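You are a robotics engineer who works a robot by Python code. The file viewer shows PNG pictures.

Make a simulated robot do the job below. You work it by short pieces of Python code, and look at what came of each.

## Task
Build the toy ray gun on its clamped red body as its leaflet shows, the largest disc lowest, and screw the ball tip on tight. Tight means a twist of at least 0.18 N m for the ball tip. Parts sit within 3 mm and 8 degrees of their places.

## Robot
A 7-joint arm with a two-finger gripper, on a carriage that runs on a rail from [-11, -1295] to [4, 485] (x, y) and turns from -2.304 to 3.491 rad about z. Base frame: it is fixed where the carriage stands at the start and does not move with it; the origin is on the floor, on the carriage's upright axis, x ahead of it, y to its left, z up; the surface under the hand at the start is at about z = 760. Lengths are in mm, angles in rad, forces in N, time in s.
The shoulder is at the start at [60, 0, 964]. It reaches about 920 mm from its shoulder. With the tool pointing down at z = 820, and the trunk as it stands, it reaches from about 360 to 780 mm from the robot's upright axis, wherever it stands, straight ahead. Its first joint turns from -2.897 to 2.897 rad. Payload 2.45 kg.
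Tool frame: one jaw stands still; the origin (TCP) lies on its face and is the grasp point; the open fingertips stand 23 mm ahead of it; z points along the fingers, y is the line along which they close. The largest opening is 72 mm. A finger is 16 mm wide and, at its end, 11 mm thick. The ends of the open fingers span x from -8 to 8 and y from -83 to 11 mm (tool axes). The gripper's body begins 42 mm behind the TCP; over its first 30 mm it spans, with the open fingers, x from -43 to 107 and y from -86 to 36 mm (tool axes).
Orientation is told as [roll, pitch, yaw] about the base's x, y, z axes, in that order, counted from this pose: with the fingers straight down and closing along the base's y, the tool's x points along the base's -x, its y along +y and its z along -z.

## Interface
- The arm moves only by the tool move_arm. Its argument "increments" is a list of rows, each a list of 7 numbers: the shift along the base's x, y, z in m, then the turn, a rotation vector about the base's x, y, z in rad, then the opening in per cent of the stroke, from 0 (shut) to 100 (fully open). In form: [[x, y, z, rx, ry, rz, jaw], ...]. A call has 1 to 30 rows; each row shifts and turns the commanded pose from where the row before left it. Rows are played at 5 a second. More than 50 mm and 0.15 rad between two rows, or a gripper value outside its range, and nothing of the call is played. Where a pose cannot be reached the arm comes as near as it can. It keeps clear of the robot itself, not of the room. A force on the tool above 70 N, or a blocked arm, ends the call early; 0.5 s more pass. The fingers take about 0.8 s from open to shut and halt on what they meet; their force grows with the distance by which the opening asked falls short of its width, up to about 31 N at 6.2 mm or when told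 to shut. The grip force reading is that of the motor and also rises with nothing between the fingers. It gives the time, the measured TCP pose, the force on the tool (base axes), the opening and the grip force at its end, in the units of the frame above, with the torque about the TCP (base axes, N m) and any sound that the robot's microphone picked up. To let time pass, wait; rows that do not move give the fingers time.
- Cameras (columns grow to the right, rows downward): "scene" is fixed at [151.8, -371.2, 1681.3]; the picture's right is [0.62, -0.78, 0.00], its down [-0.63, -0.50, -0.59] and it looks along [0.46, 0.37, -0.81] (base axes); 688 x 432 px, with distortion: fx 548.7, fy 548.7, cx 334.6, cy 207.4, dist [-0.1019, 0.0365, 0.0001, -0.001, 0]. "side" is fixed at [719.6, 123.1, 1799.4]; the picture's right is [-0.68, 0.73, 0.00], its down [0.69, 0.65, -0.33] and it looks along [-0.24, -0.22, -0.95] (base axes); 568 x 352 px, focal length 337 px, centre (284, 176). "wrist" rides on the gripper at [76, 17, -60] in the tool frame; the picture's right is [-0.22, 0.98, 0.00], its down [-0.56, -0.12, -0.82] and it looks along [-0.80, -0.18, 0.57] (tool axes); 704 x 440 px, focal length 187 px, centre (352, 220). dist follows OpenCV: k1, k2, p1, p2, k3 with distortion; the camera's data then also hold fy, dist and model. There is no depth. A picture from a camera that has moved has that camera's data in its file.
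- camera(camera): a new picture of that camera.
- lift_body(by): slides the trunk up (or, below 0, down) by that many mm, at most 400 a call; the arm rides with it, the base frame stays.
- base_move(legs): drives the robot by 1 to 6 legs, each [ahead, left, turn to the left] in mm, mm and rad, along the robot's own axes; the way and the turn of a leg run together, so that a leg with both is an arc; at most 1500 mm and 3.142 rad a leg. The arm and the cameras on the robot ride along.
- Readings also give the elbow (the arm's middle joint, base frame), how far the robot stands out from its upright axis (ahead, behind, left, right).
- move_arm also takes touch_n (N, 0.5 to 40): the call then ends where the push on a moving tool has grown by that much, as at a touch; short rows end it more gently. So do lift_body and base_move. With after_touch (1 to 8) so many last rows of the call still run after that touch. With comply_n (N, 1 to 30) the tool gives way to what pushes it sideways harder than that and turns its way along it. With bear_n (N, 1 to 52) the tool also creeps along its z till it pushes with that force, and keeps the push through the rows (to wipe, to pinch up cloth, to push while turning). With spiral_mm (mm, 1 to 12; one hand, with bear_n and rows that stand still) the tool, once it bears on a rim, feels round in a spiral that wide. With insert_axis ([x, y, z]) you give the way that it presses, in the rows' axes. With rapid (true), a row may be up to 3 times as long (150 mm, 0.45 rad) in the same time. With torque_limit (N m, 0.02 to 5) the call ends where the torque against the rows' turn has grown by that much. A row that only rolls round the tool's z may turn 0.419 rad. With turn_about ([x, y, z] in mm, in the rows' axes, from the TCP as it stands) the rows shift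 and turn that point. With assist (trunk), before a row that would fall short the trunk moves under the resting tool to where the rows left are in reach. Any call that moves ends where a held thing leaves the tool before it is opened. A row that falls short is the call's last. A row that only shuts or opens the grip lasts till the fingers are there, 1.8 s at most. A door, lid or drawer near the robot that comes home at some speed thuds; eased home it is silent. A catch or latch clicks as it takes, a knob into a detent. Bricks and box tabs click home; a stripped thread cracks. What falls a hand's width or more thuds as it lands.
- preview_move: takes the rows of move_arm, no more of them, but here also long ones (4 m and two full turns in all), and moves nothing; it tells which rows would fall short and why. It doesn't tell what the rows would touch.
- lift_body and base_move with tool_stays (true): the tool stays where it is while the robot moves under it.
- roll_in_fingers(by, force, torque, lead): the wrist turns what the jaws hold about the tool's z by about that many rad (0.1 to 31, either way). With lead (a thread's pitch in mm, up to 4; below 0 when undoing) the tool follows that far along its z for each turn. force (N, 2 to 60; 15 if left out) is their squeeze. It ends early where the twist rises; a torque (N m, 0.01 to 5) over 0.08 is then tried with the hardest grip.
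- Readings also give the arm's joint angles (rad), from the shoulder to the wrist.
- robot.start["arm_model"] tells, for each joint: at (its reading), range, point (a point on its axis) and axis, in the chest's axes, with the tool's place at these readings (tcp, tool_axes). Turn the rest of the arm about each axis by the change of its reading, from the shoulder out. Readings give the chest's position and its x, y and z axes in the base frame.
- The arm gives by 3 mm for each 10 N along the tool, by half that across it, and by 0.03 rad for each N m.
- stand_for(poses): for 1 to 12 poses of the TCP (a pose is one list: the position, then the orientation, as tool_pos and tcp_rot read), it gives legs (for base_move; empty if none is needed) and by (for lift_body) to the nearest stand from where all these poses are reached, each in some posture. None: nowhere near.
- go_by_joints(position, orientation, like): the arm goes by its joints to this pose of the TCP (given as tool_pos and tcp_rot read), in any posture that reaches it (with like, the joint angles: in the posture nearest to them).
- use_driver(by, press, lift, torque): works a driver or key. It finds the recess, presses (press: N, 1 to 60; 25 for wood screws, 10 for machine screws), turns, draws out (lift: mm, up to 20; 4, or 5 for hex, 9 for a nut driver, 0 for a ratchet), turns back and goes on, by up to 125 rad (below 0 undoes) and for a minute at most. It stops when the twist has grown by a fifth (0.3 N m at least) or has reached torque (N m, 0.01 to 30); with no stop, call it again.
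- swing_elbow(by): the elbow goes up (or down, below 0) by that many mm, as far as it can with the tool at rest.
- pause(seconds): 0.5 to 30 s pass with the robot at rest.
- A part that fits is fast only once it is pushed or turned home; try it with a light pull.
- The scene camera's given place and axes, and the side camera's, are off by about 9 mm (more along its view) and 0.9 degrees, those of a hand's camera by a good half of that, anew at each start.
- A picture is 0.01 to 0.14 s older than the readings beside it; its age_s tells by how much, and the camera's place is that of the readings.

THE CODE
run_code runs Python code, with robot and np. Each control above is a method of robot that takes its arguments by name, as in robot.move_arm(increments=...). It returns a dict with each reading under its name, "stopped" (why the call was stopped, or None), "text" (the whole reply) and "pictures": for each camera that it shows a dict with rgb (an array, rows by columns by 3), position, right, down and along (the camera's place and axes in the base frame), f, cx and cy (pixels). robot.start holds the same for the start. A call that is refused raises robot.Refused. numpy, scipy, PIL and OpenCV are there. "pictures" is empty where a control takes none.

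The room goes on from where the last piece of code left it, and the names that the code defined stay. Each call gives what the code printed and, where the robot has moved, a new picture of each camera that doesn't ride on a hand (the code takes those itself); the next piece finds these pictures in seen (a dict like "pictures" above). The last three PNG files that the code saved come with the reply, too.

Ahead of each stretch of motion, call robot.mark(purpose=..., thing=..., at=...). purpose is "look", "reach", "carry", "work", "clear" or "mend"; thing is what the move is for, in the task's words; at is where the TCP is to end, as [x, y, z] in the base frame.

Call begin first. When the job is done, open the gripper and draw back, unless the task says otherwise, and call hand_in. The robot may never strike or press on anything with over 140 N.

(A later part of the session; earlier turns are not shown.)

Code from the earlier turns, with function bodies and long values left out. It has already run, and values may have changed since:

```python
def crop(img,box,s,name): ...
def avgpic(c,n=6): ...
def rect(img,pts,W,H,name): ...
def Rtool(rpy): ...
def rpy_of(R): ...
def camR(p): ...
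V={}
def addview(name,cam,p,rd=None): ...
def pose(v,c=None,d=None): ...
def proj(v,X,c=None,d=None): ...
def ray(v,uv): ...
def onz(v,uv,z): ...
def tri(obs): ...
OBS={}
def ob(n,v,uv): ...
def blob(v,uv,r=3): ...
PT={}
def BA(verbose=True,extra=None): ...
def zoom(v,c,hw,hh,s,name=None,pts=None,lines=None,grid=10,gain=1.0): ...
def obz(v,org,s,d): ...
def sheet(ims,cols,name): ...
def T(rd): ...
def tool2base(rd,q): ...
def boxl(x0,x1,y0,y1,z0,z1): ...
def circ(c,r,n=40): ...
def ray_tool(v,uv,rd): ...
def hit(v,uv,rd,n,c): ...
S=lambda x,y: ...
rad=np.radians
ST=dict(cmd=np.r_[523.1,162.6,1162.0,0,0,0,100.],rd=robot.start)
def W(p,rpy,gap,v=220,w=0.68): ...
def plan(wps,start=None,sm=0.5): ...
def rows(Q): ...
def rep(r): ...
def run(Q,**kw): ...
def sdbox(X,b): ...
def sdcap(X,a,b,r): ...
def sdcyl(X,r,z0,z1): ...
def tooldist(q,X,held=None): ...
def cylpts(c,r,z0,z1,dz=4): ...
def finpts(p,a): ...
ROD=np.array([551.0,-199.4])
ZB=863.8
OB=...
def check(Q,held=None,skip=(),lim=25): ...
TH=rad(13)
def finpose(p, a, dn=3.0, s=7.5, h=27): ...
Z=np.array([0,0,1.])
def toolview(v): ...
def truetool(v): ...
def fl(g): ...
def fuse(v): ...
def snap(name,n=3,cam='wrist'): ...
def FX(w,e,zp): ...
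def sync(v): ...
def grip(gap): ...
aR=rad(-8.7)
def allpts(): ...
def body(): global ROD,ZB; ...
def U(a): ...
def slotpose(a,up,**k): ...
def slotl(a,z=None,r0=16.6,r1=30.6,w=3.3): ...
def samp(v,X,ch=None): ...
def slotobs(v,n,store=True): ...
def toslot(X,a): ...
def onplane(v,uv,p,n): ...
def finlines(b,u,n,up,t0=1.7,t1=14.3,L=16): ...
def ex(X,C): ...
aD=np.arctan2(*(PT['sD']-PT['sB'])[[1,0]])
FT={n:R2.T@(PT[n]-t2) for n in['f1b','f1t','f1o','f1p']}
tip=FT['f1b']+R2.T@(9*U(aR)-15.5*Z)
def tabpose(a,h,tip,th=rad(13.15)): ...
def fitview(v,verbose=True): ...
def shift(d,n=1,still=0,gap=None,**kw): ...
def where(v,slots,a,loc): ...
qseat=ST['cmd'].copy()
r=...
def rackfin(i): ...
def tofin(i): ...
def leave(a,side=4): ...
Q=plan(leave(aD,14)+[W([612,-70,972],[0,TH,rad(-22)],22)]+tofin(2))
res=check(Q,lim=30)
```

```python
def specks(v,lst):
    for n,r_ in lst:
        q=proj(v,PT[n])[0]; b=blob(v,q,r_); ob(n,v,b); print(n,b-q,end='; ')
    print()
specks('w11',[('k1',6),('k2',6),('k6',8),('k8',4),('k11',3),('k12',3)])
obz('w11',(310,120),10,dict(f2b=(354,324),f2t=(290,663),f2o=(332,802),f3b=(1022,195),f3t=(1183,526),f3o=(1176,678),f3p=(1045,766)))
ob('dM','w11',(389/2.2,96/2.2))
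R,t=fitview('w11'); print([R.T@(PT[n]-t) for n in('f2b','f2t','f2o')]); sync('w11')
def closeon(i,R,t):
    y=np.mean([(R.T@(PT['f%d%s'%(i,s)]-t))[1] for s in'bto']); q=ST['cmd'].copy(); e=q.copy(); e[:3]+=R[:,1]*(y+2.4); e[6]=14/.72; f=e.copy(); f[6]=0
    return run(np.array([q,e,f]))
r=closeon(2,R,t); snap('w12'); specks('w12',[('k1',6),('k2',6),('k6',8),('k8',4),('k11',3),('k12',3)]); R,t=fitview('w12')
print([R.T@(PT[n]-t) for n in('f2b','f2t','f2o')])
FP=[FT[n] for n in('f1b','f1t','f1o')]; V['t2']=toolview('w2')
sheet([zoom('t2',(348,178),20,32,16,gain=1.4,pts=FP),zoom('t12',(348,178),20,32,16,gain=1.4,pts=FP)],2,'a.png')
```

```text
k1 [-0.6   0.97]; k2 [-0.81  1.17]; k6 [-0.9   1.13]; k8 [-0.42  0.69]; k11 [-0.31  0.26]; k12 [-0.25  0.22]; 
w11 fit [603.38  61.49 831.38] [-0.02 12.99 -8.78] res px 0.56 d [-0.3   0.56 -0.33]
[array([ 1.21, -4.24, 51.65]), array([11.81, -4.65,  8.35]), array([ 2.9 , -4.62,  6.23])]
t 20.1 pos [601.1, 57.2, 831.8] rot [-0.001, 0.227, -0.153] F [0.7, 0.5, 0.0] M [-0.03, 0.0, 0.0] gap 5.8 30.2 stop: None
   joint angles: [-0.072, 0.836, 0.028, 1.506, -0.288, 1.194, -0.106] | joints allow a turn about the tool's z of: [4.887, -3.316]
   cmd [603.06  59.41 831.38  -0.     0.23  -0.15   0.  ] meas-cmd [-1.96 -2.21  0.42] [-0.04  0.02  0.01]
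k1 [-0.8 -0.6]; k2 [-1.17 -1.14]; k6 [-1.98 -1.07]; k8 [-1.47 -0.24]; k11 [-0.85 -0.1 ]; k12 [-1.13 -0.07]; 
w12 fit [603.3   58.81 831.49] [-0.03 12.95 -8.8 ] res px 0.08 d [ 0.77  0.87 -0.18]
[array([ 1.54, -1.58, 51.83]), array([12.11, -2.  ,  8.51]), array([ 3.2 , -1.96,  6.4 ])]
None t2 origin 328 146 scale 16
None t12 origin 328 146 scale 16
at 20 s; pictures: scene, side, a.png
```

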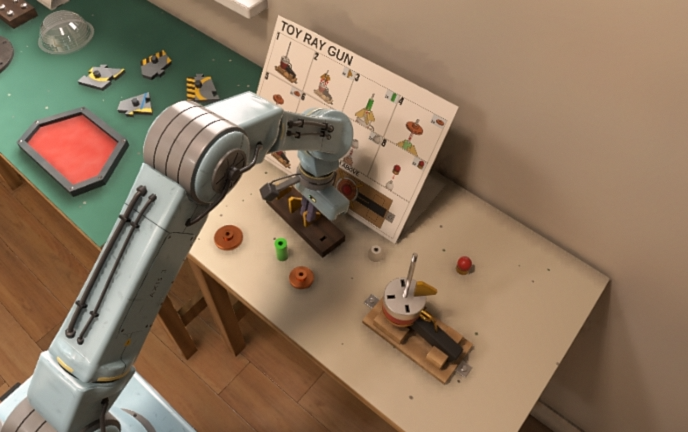

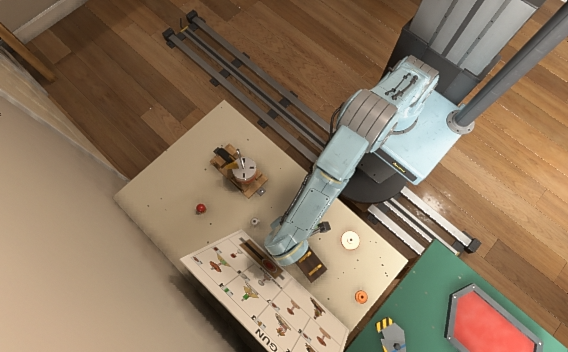

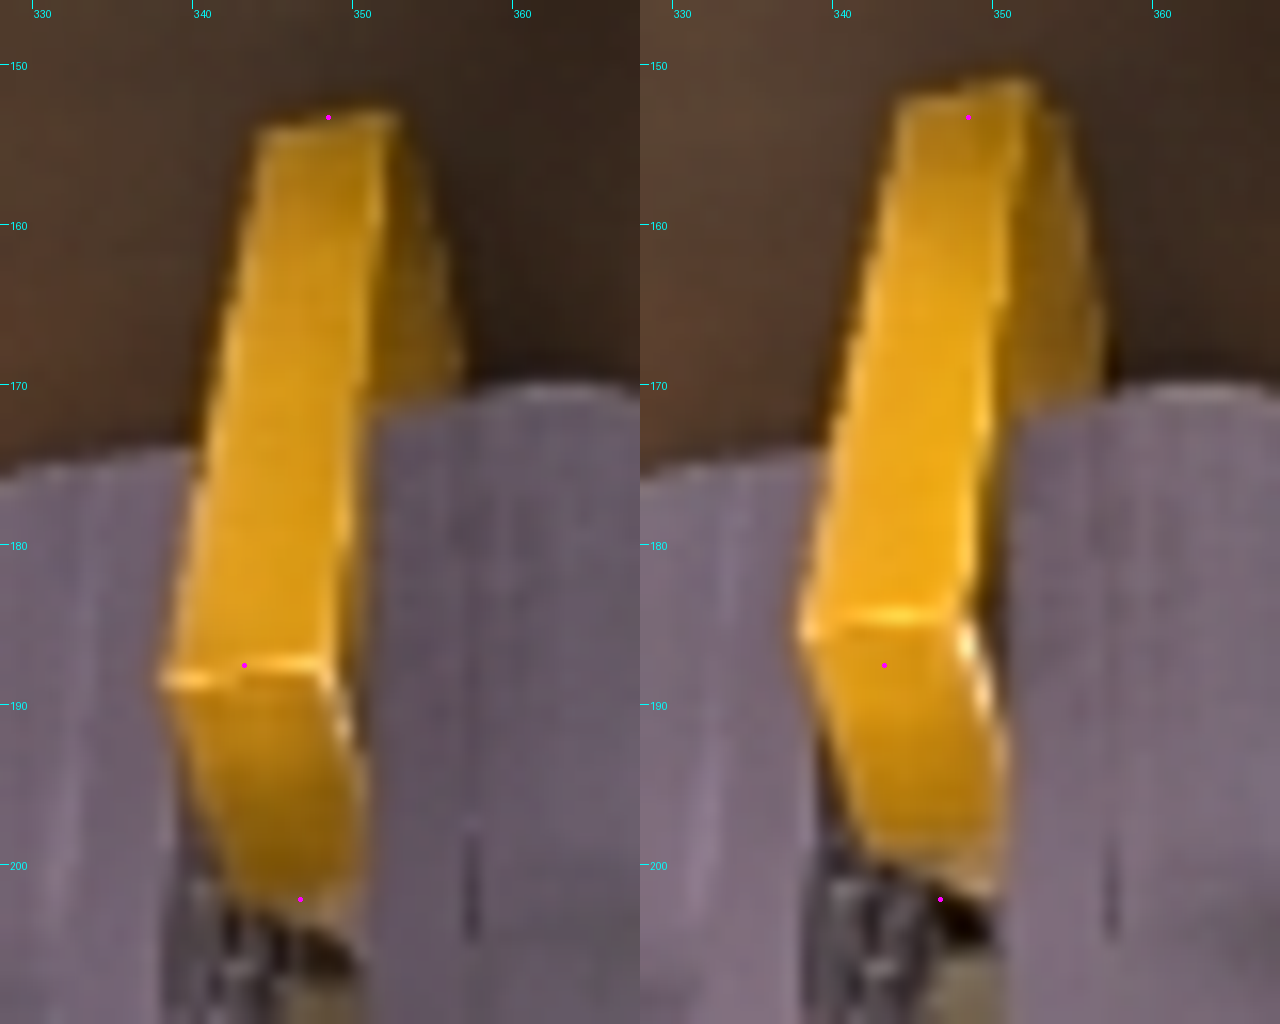

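```python
ZRK=PT['f1b'][2]
def tipfrom(v,uv):
    R,t=truetool(v); b=onz(v,uv,ZRK); return R.T@(b+9*U(aR)-15.5*Z-t)
tip2=tipfrom('w12',(348.3,151.5)); print(tip,tip2,ZRK); sync('w12')
def tabpose(a,h,tip,th=rad(13.2),out=0):
    e=np.array([0,th,a]); return np.r_[ROD,ZB+h]+(23.45+out)*U(a)-0.15*U(a+np.pi/2)-Rtool(e)@tip,e
aA=aD+np.pi/2; aB=aD+np.pi; aC=aD-np.pi/2
p0=ST['cmd'][:3].copy(); r0=ST['cmd'][3:6].copy(); OB.pop('f2')
FINH=[(-10,12,-6,0,4,20),(-30,9,-6,0,20,35),(-38,5,-6,0,35,50),(-18,-1,-6,0,50,64)]
Q=plan([W(p0+26*Z,r0,0,v=60),W([604,35,905],[0,TH,rad(-3)],0),W(*tabpose(aA,40,tip2,out=25),0),W(*tabpose(aA,7,tip2),0,v=90)])
res=check(Q,FINH,lim=40)
assert min(v[0] for v in res.values())>4.5
robot.mark(purpose='carry',thing='second fin',at=[float(x) for x in tabpose(aA,-15.7,tip2)[0]])
run(Q); where('w13',('sB','sC'),aA,[tip2])
zoom('w13',(352,220),352,220,2.2,'a.png',pts=allpts(),grid=50)
SL=[slotl(aD+k*np.pi/2,r0=16.8,r1=30.2,w=3.2) for k in range(4)]
zoom('w13',(348,130),60,60,10,'b.png',lines=SL,gain=1.3);
```

```text
[-10.94  -2.29  62.9 ] [-10.55  -2.41  64.5 ] 781.7623453438257
rows 14 max step 0.0345 0.139 clear {'f3': (26.9, 'fix', 1), 'rod': (7.0, 'held1', 13), 'body': (6.7, 'held3', 13), 'pD': (13.5, 'held1', 13)}
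t 23.2 pos [571.2, -176.4, 937.5] rot [0.0, 0.231, 0.775] F [-0.5, -1.1, 0.4] M [-0.02, 0.0, -0.01] gap 5.8 30.3 stop: None
   joint angles: [0.333, 0.642, 0.103, 1.536, -0.654, 1.306, -1.239] | joints allow a turn about the tool's z of: [6.283, -1.92]
   cmd [ 571.42 -177.75  936.94    0.      0.23    0.78    0.  ] meas-cmd [-0.22  1.35  0.56] [ 0.    0.04 -0.09]
w13 sB shift [-0.21 -0.43  0.  ] size [13.37  6.15] ang -0.5
w13 sC shift [-0.31 -0.28 -0.  ] size [13.48  6.23] ang -0.4
w13 fit [ 571.72 -176.37  937.44] [ 0.   13.22 44.38] res px 0.09 d [0.18 0.28 0.3 ]
in slot axes [[24.59  0.63  7.51]]
a.png w13 origin 0 0 scale 2.2
b.png w13 origin 288 70 scale 10
at 23 s; pictures: scene, side, a.png, b.png
```

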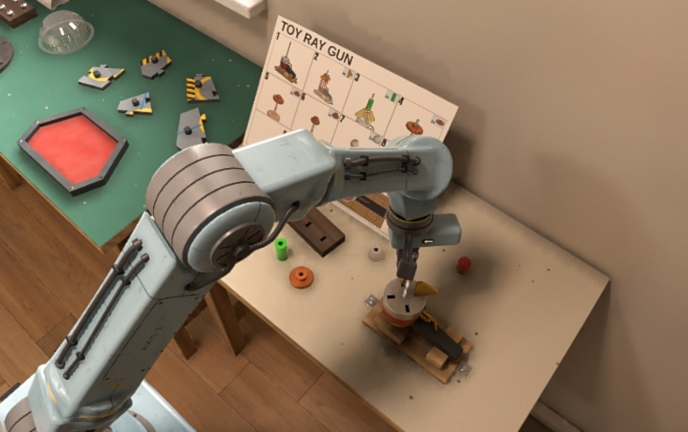

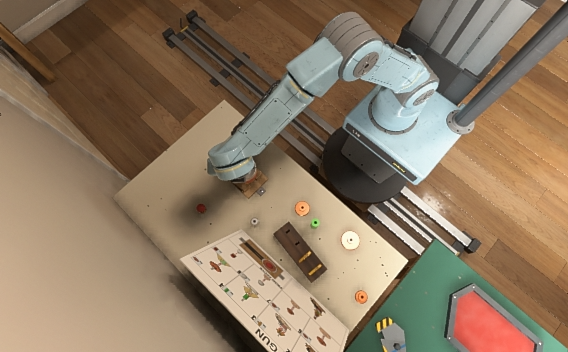

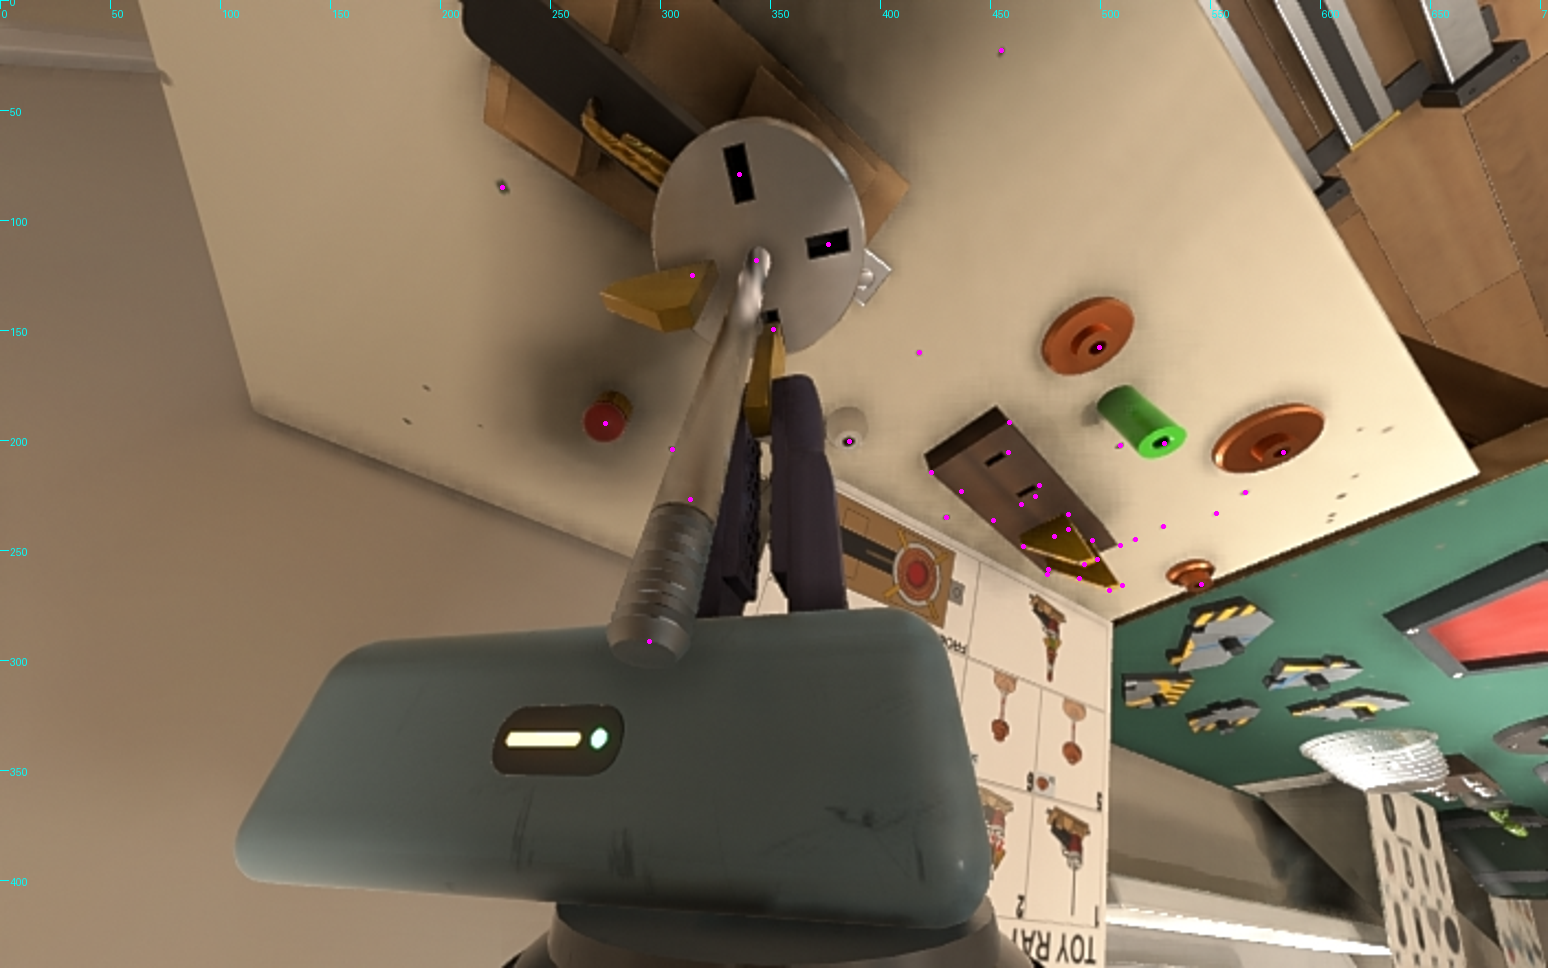

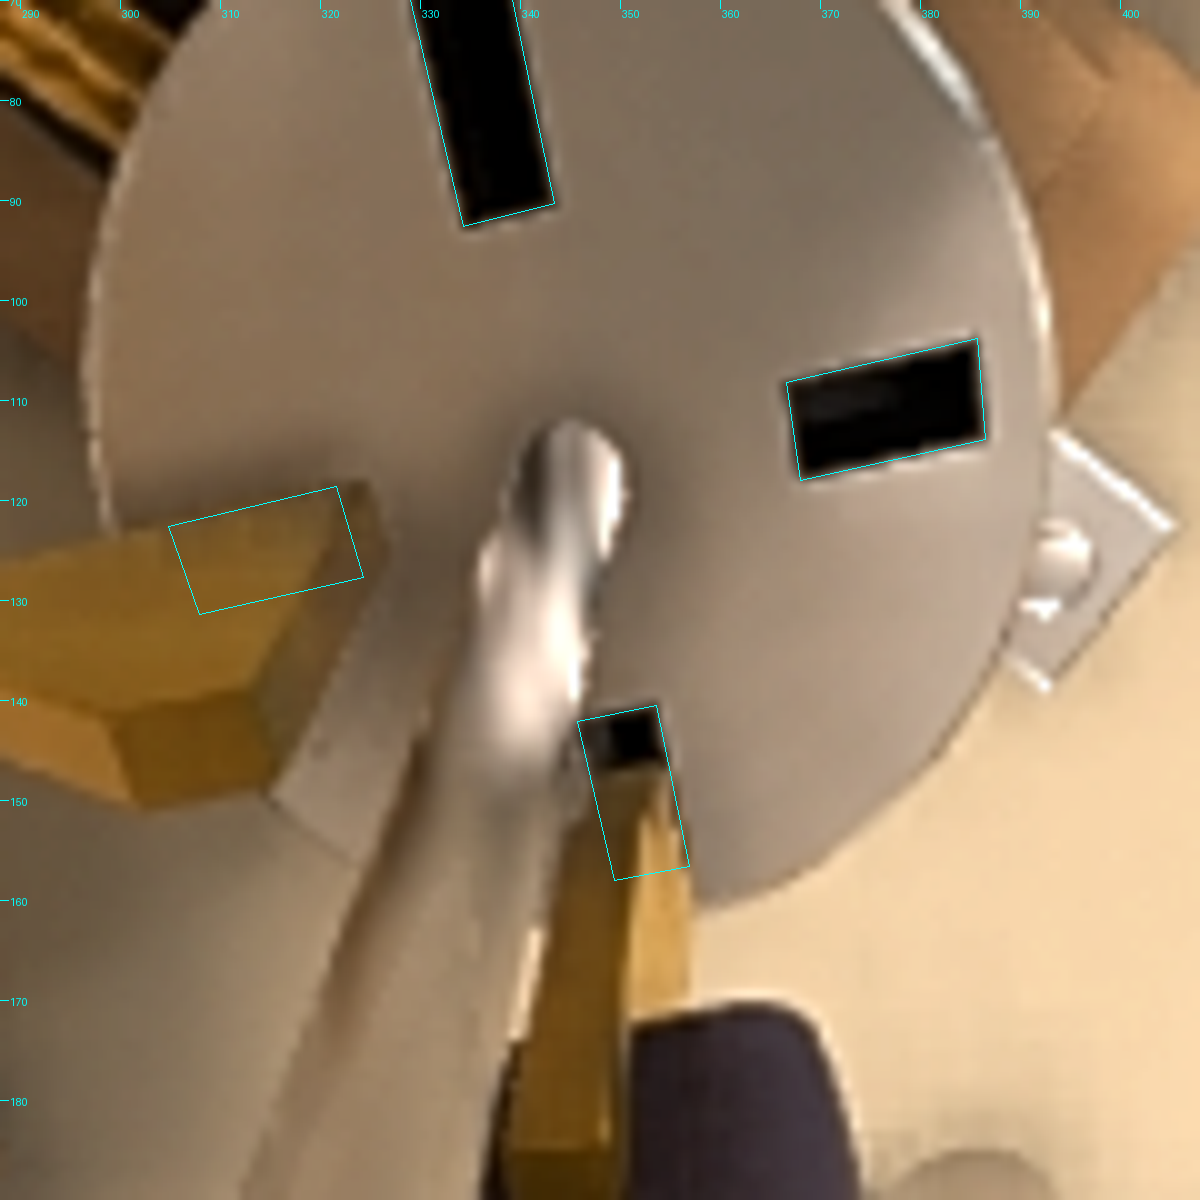

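```python
specks('w13',[('k12',4),('k9',3),('k8',2),('k7',3),('k6',3),('k5',3)])
R,t=fitview('w13'); print(toslot(R@tip2+t,aA)); sync('w13')
def insert(a,tp):
    Q=plan([W(*tabpose(a,3,tp),0,v=20),W(*tabpose(a,-17.5,tp),0,v=20)],sm=.2); check(Q,skip=('body',),lim=15)
    return run(Q,touch_n=6)
r=insert(aA,tip2)
where('w14',('sB','sC'),aA,[tip2])
zoom('w14',(348,150),60,60,10,'a.png',lines=SL,gain=1.3);
```

```text
k12 [ 0.17 -0.05]; k9 [-0.06  0.56]; k8 [-0.1   0.26]; k7 [ 0.08 -0.  ]; k6 [-0.27  0.34]; k5 [-0.31  0.25]; 
w13 fit [ 571.7  -176.31  937.63] [-0.01 13.29 44.44] res px 0.23 d [0.26 0.35 0.56]
[[24.55  0.67  7.7 ]]
rows 8 max step 0.0037 0.001 clear {'rod': (6.0, 'stalk', 7), 'pD': (12.5, 'mov', 6)}
t 25.6 pos [570.8, -179.6, 915.8] rot [0.0, 0.231, 0.782] F [0.4, -0.7, 0.1] M [-0.02, -0.04, 0.01] gap 5.8 30.3 stop: stopped in row 8: the force on the tool changed by as much as was asked; the commanded pose now lies on the row's line, as far along as the tool got
   joint angles: [0.335, 0.668, 0.103, 1.562, -0.644, 1.241, -1.21] | joints allow a turn about the tool's z of: [6.283, -1.92] | stopped in row 8: the force on the tool changed by as much as was asked; the commanded pose now lies on the row's line, as far along as the tool got
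   cmd [ 570.8  -179.6   915.8     0.      0.23    0.78    0.  ] meas-cmd [0. 0. 0.] [0. 0. 0.]
w14 sB shift [ 0.24 -0.4   0.  ] size [13.48  6.38] ang -0.0
w14 sC shift [ 0.15 -0.64 -0.  ] size [13.67  6.34] ang -0.4
w14 fit [ 570.89 -177.72  914.74] [ 0.04 13.18 44.84] res px 0.11 d [-0.06  0.53 -0.58]
in slot axes [[ 23.13   0.26 -15.2 ]]
a.png w14 origin 288 90 scale 10
at 26 s; pictures: scene, side, a.png
```

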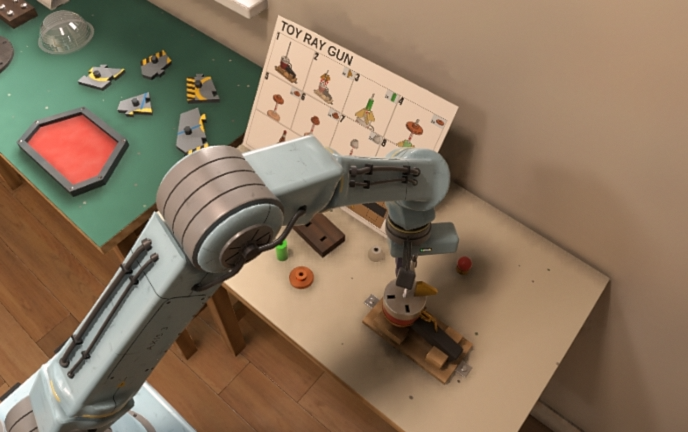

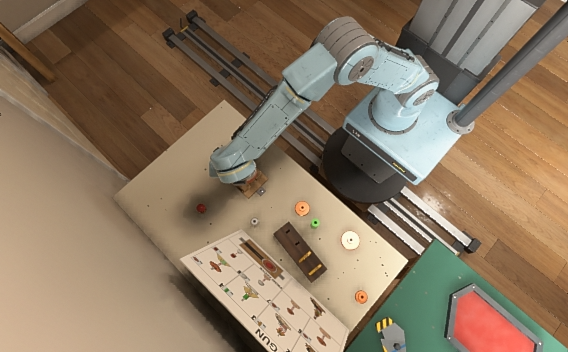

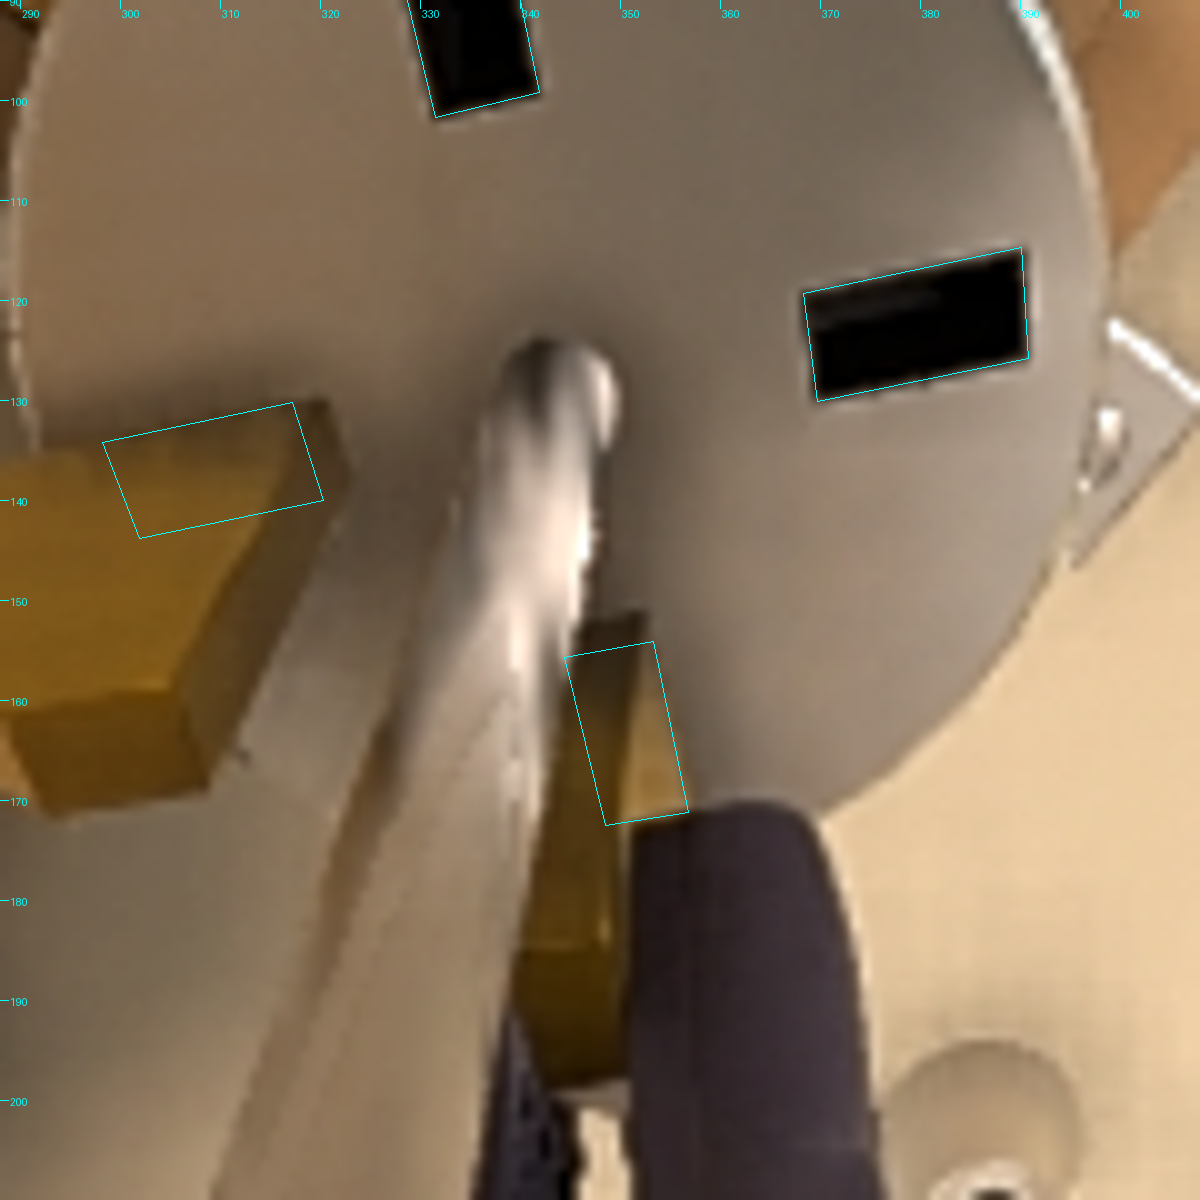

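```python
OB['pA']=finpts(np.r_[ROD,ZB]+14.5*U(aA),aA)
q0=ST['cmd'].copy(); q0[6]=22/.72
Q=plan(leave(aA)+[W([612,0,950],[0,TH,rad(5)],22)]+tofin(3),start=q0); res=check(Q,lim=30); res2=check(Q[2:],lim=30)
assert res['rod'][0]>5
robot.mark(purpose='clear',thing='second fin',at=[float(x) for x in ST['cmd'][:3]])
grip(22)
robot.mark(purpose='reach',thing='third fin',at=[float(x) for x in Q[-1,:3]])
run(Q); snap('w15')
zoom('w15',(352,220),352,220,2.2,'a.png',pts=allpts(),grid=50)
zoom('w15',(385,170),75,50,10,'b.png',pts=allpts());
```

```text
rows 17 max step 0.0417 0.135 clear {'rod': (7.9, 'stalk', 0), 'body': (26.9, 'fix', 0), 'pD': (11.7, 'mov', 0), 'pA': (-0.2, 'fix', 0), 'f3': (2.0, 'fix', 16), 'f4': (22.1, 'fix', 14)}
rows 15 max step 0.0417 0.135 clear {'rod': (13.9, 'fix', 0), 'pD': (14.6, 'mov', 0), 'pA': (2.0, 'fix', 0), 'f3': (2.0, 'fix', 14), 'f4': (22.1, 'fix', 12)}
t 26.2 pos [570.7, -179.5, 915.8] rot [0.0, 0.231, 0.782] F [-0.3, -0.7, -0.4] M [-0.02, 0.02, -0.01] gap 21.9 0.1 stop: None
   mean force: [0.15, 0.14, 0.43] | joint angles: [0.335, 0.668, 0.103, 1.562, -0.644, 1.241, -1.208] | joints allow a turn about the tool's z of: [6.283, -1.92]
   cmd [ 570.89 -177.72  914.74    0.      0.23    0.78   30.56] meas-cmd [-0.19 -1.78  1.06] [-0.04  0.05 -0.04]
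t 29.9 pos [608.4, 105.2, 832.6] rot [-0.002, 0.224, -0.158] F [-0.8, -0.5, 0.3] M [0.02, -0.02, 0.0] gap 21.9 0.1 stop: None
   joint angles: [-0.152, 0.862, 0.023, 1.452, -0.278, 1.225, -0.047] | joints allow a turn about the tool's z of: [4.712, -3.491]
   cmd [609.53 106.3  831.21   0.     0.23  -0.15  30.56] meas-cmd [-1.13 -1.1   1.39] [-0.11 -0.17 -0.35]
a.png w15 origin 0 0 scale 2.2
b.png w15 origin 310 120 scale 10
at 30 s; pictures: scene, side, a.png, b.png
```

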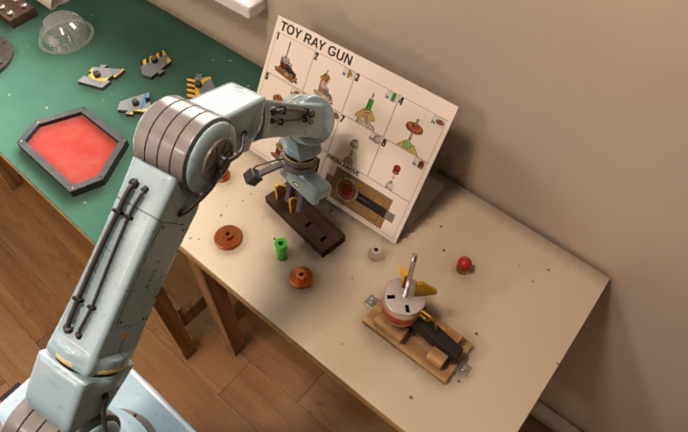

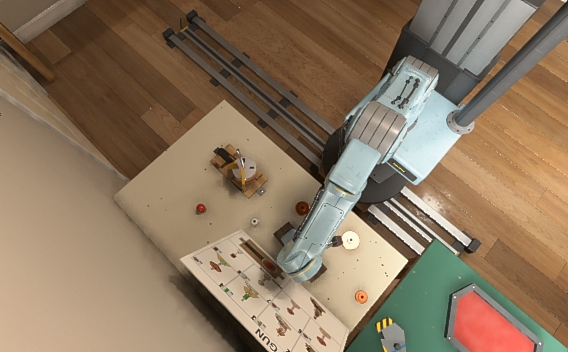

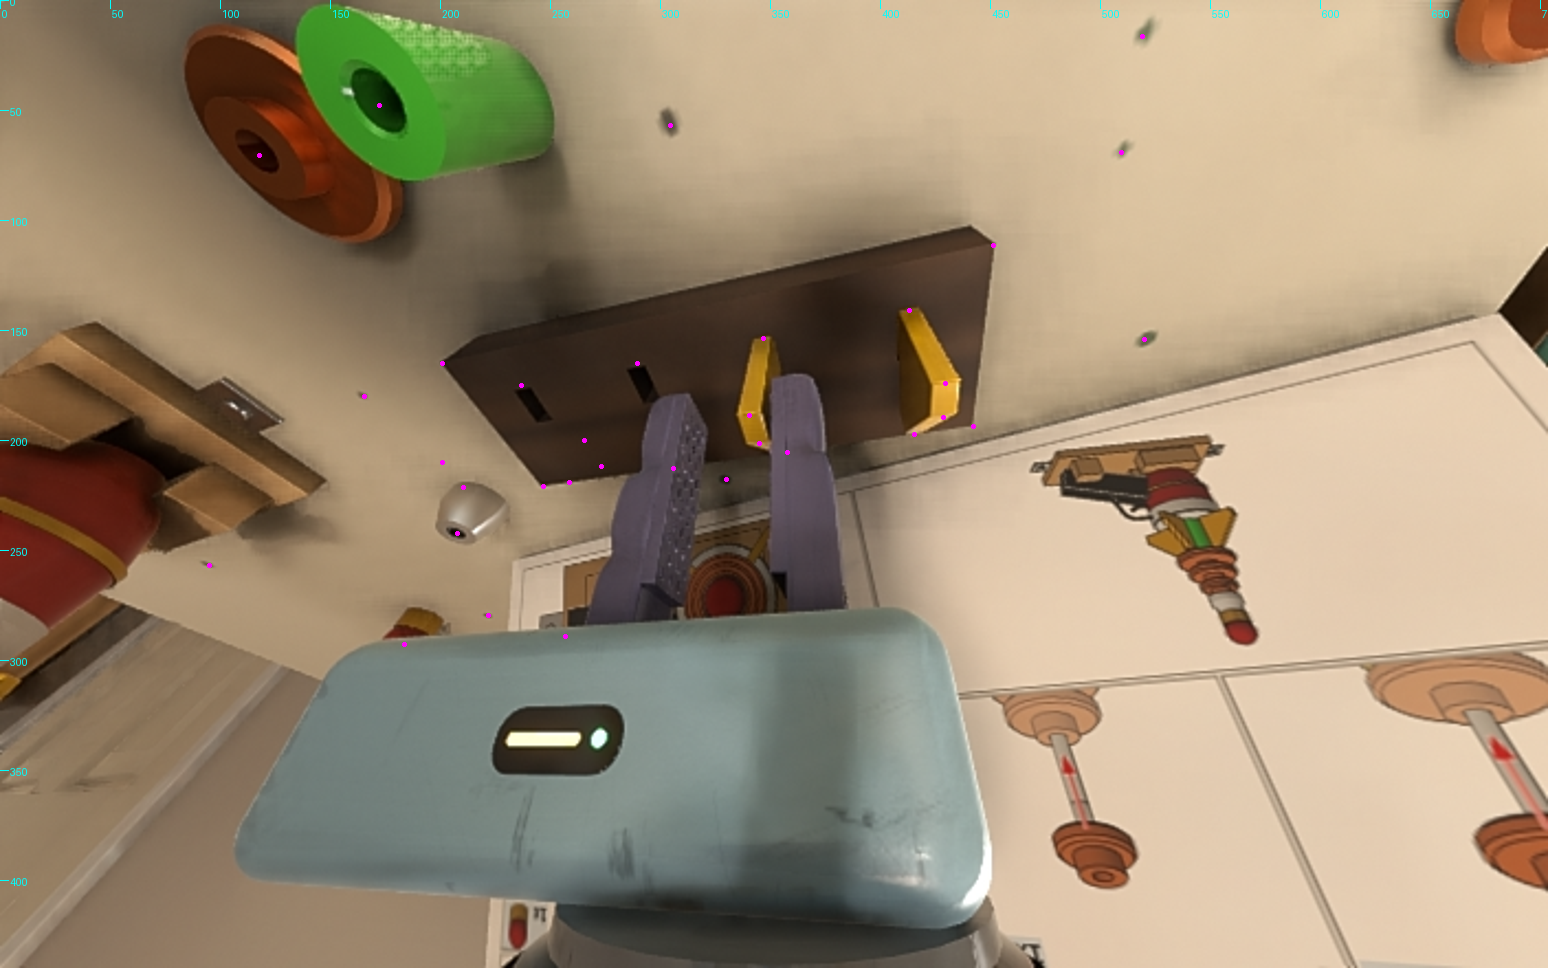

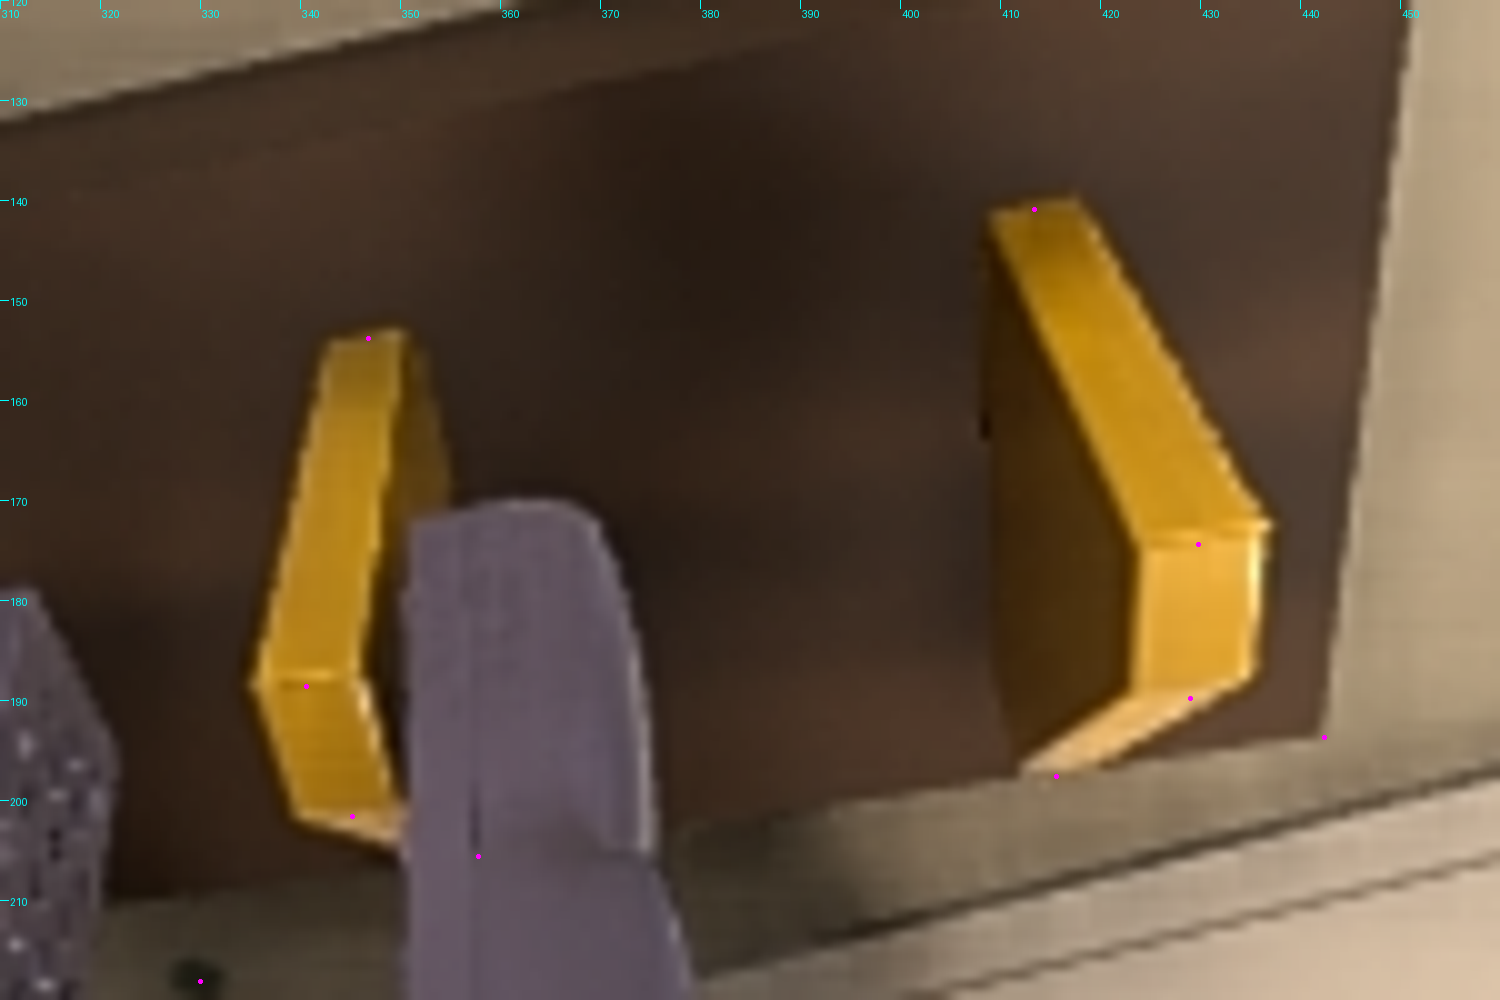

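```python
SPK=[('k1',6),('k2',6),('k3',8),('k6',8),('k7',4),('k8',3),('k11',3),('k12',3)]
specks('w15',SPK)
obz('w15',(310,120),10,dict(f3b=(366,333),f3t=(306,677),f3o=(348,812),f4b=(1034,203),f4t=(1205,531),f4o=(1193,686),f4p=(1060,767),rk2=(1321,737)))
R,t=fitview('w15'); print([R.T@(PT[n]-t) for n in('f3b','f3t','f3o')]); sync('w15')
r=closeon(3,R,t); snap('w16'); specks('w16',SPK); R,t=fitview('w16')
print([R.T@(PT[n]-t) for n in('f3b','f3t','f3o')])
sheet([zoom('t2',(348,178),20,32,16,gain=1.4,pts=FP),zoom('t16',(348,178),20,32,16,gain=1.4,pts=FP)],2,'a.png')
```

```text
k1 [ 1.12 -0.37]; k2 [ 1.23 -1.31]; k3 [ 1.46 -2.26]; k6 [-0.42 -1.53]; k7 [-0.25 -0.17]; k8 [-0.73 -0.52]; k11 [-0.35 -0.08]; k12 [-0.59 -0.38]; 
w15 fit [609.38 105.12 831.34] [-0.18 12.96 -9.06] res px 0.74 d [ 0.89 -0.1  -0.35]
[array([ 1.51, -3.6 , 50.33]), array([11.17, -4.02,  7.7 ]), array([ 2.43, -3.66,  5.92])]
t 30.7 pos [608.5, 105.0, 832.4] rot [-0.003, 0.224, -0.158] F [0.4, -0.6, -0.6] M [-0.03, 0.0, 0.02] gap 6.0 30.3 stop: None
   joint angles: [-0.152, 0.862, 0.023, 1.45, -0.279, 1.227, -0.047] | joints allow a turn about the tool's z of: [4.712, -3.491]
   cmd [609.17 103.78 831.34  -0.     0.23  -0.16   0.  ] meas-cmd [-0.67  1.22  1.06] [ 0.   -0.12  0.  ]
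k1 [ 1.09 -0.31]; k2 [ 1.17 -1.21]; k3 [ 1.37 -2.13]; k6 [-0.51 -1.36]; k7 [-1.81 -7.01]; k8 [-0.73 -0.35]; k11 [-0.32 -0.01]; k12 [-0.61 -0.3 ]; 
w16 fit [608.97 104.72 831.89] [-0.12 12.44 -8.96] res px 5.86 d [-0.37 -0.4  -0.15]
[array([ 1.52, -3.16, 50.78]), array([10.79, -3.54,  8.07]), array([ 2.03, -3.19,  6.37])]
None t2 origin 328 146 scale 16
None t16 origin 328 146 scale 16
at 31 s; pictures: scene, side, a.png
```

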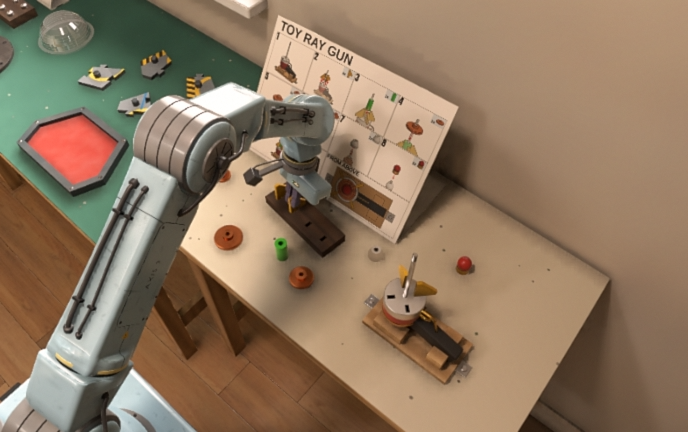

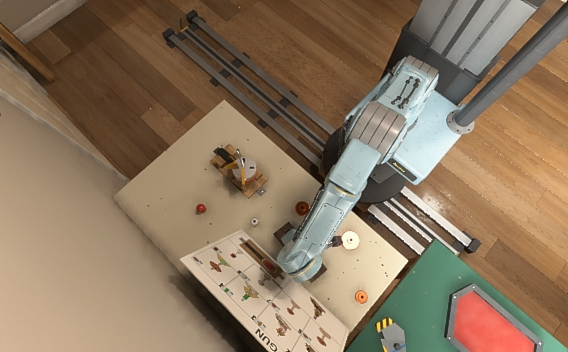

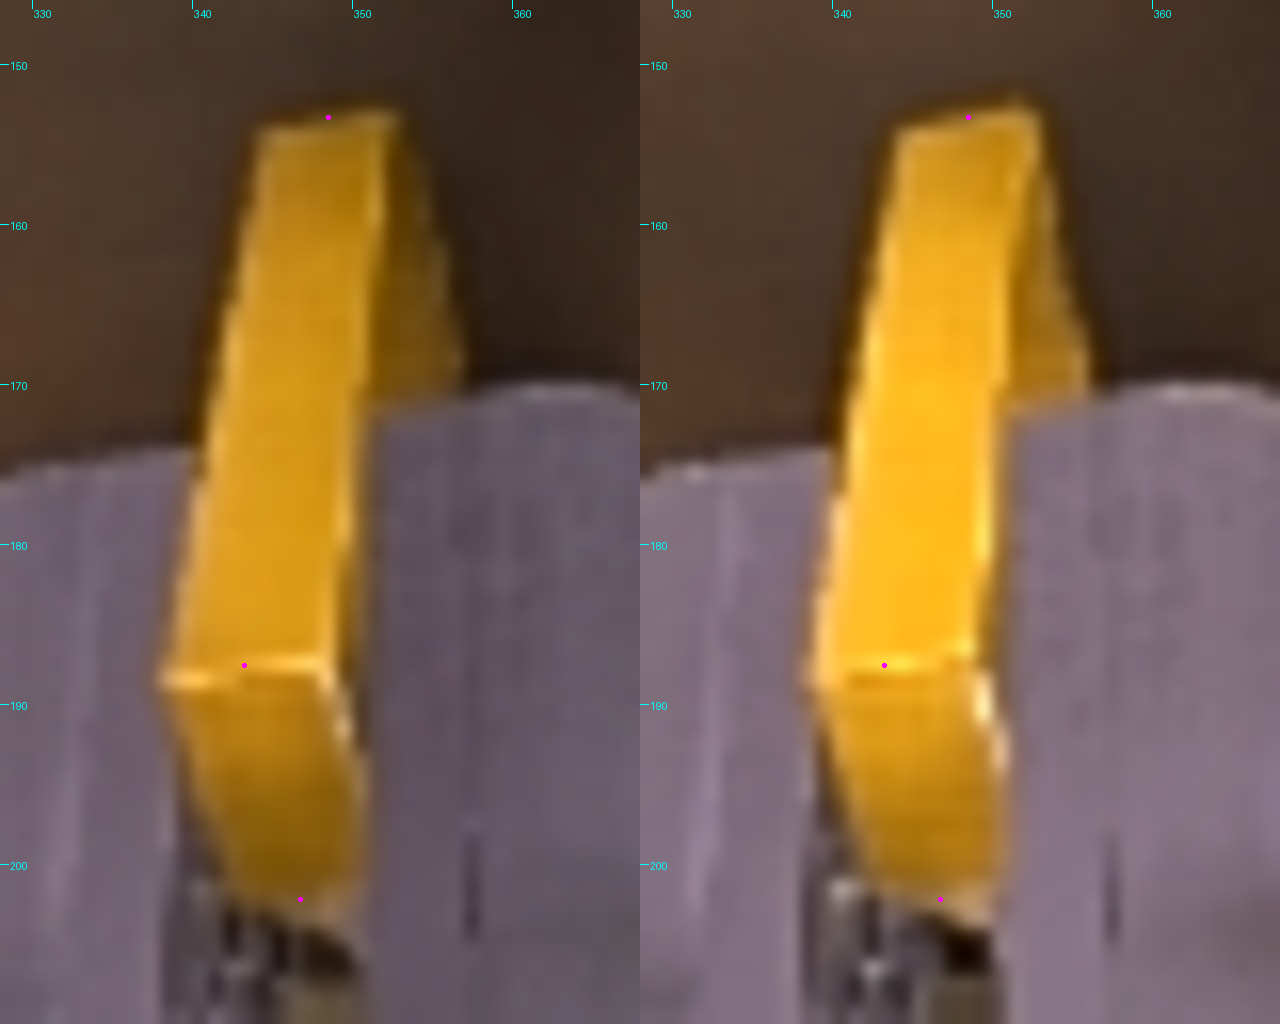

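```python
OBS['k7'].pop('w16'); R,t=fitview('w16'); sync('w16')
tip3=tipfrom('w16',(348.4,153.2)); print(tip,tip3); tip3=(tip3+tip)/2+[0,0,.3]
p0=ST['cmd'][:3].copy(); r0=ST['cmd'][3:6].copy(); OB.pop('f3')
Q=plan([W(p0+26*Z,r0,0,v=60),W([598,85,905],[0,TH,rad(-20)],0),W([512,-150,990],[0,TH,rad(-112)],0),W(*tabpose(aC,48,tip3,out=22),0),W(*tabpose(aC,7,tip3),0,v=90)])
res=check(Q,FINH,lim=40)
assert min(v[0] for v in res.values())>4.5
robot.mark(purpose='carry',thing='third fin',at=[float(x) for x in tabpose(aC,-15.7,tip3)[0]])
run(Q); where('w17',('sB',),aC,[tip3])
zoom('w17',(352,220),352,220,2.2,'a.png',pts=allpts(),grid=50)
zoom('w17',(348,115),62,62,10,'b.png',lines=SL+[circ([*ROD,ZB],35.5,60)],gain=1.3);
```

```text
w16 fit [609.35 104.96 830.96] [-0.24 12.91 -9.07] res px 0.15 d [ 0.7 -0.  -0.6]
[-10.94  -2.29  62.9 ] [-11.38  -2.44  63.78]
rows 24 max step 0.0275 0.133 clear {'f4': (25.4, 'fix', 0), 'rod': (6.2, 'held1', 23), 'pA': (24.9, 'held1', 23), 'pD': (12.6, 'fix', 23), 'body': (6.0, 'held3', 23)}
t 35.8 pos [536.7, -220.5, 936.4] rot [0.006, 0.227, -2.359] F [-0.1, 0.5, -0.9] M [0.0, -0.01, 0.03] gap 6.0 29.5 stop: None
   joint angles: [0.147, 0.585, -0.517, 1.745, 0.347, 1.082, 1.077] | joints allow a turn about the tool's z of: [3.316, -5.236]
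   cmd [ 535.3  -219.5   936.24    0.      0.23   -2.37    0.  ] meas-cmd [ 1.4  -1.    0.16] [ 0.34 -0.19  0.35]
w17 sB shift [ 1.05 -0.45  0.  ] size [13.19  6.12] ang -0.3
w17 fit [ 536.   -219.55  936.28] [   0.29   12.94 -135.1 ] res px 0.03 d [-0.76  0.37  0.3 ]
in slot axes [[23.29  0.68  7.02]]
a.png w17 origin 0 0 scale 2.2
b.png w17 origin 286 53 scale 10
at 36 s; pictures: scene, side, a.png, b.png
```

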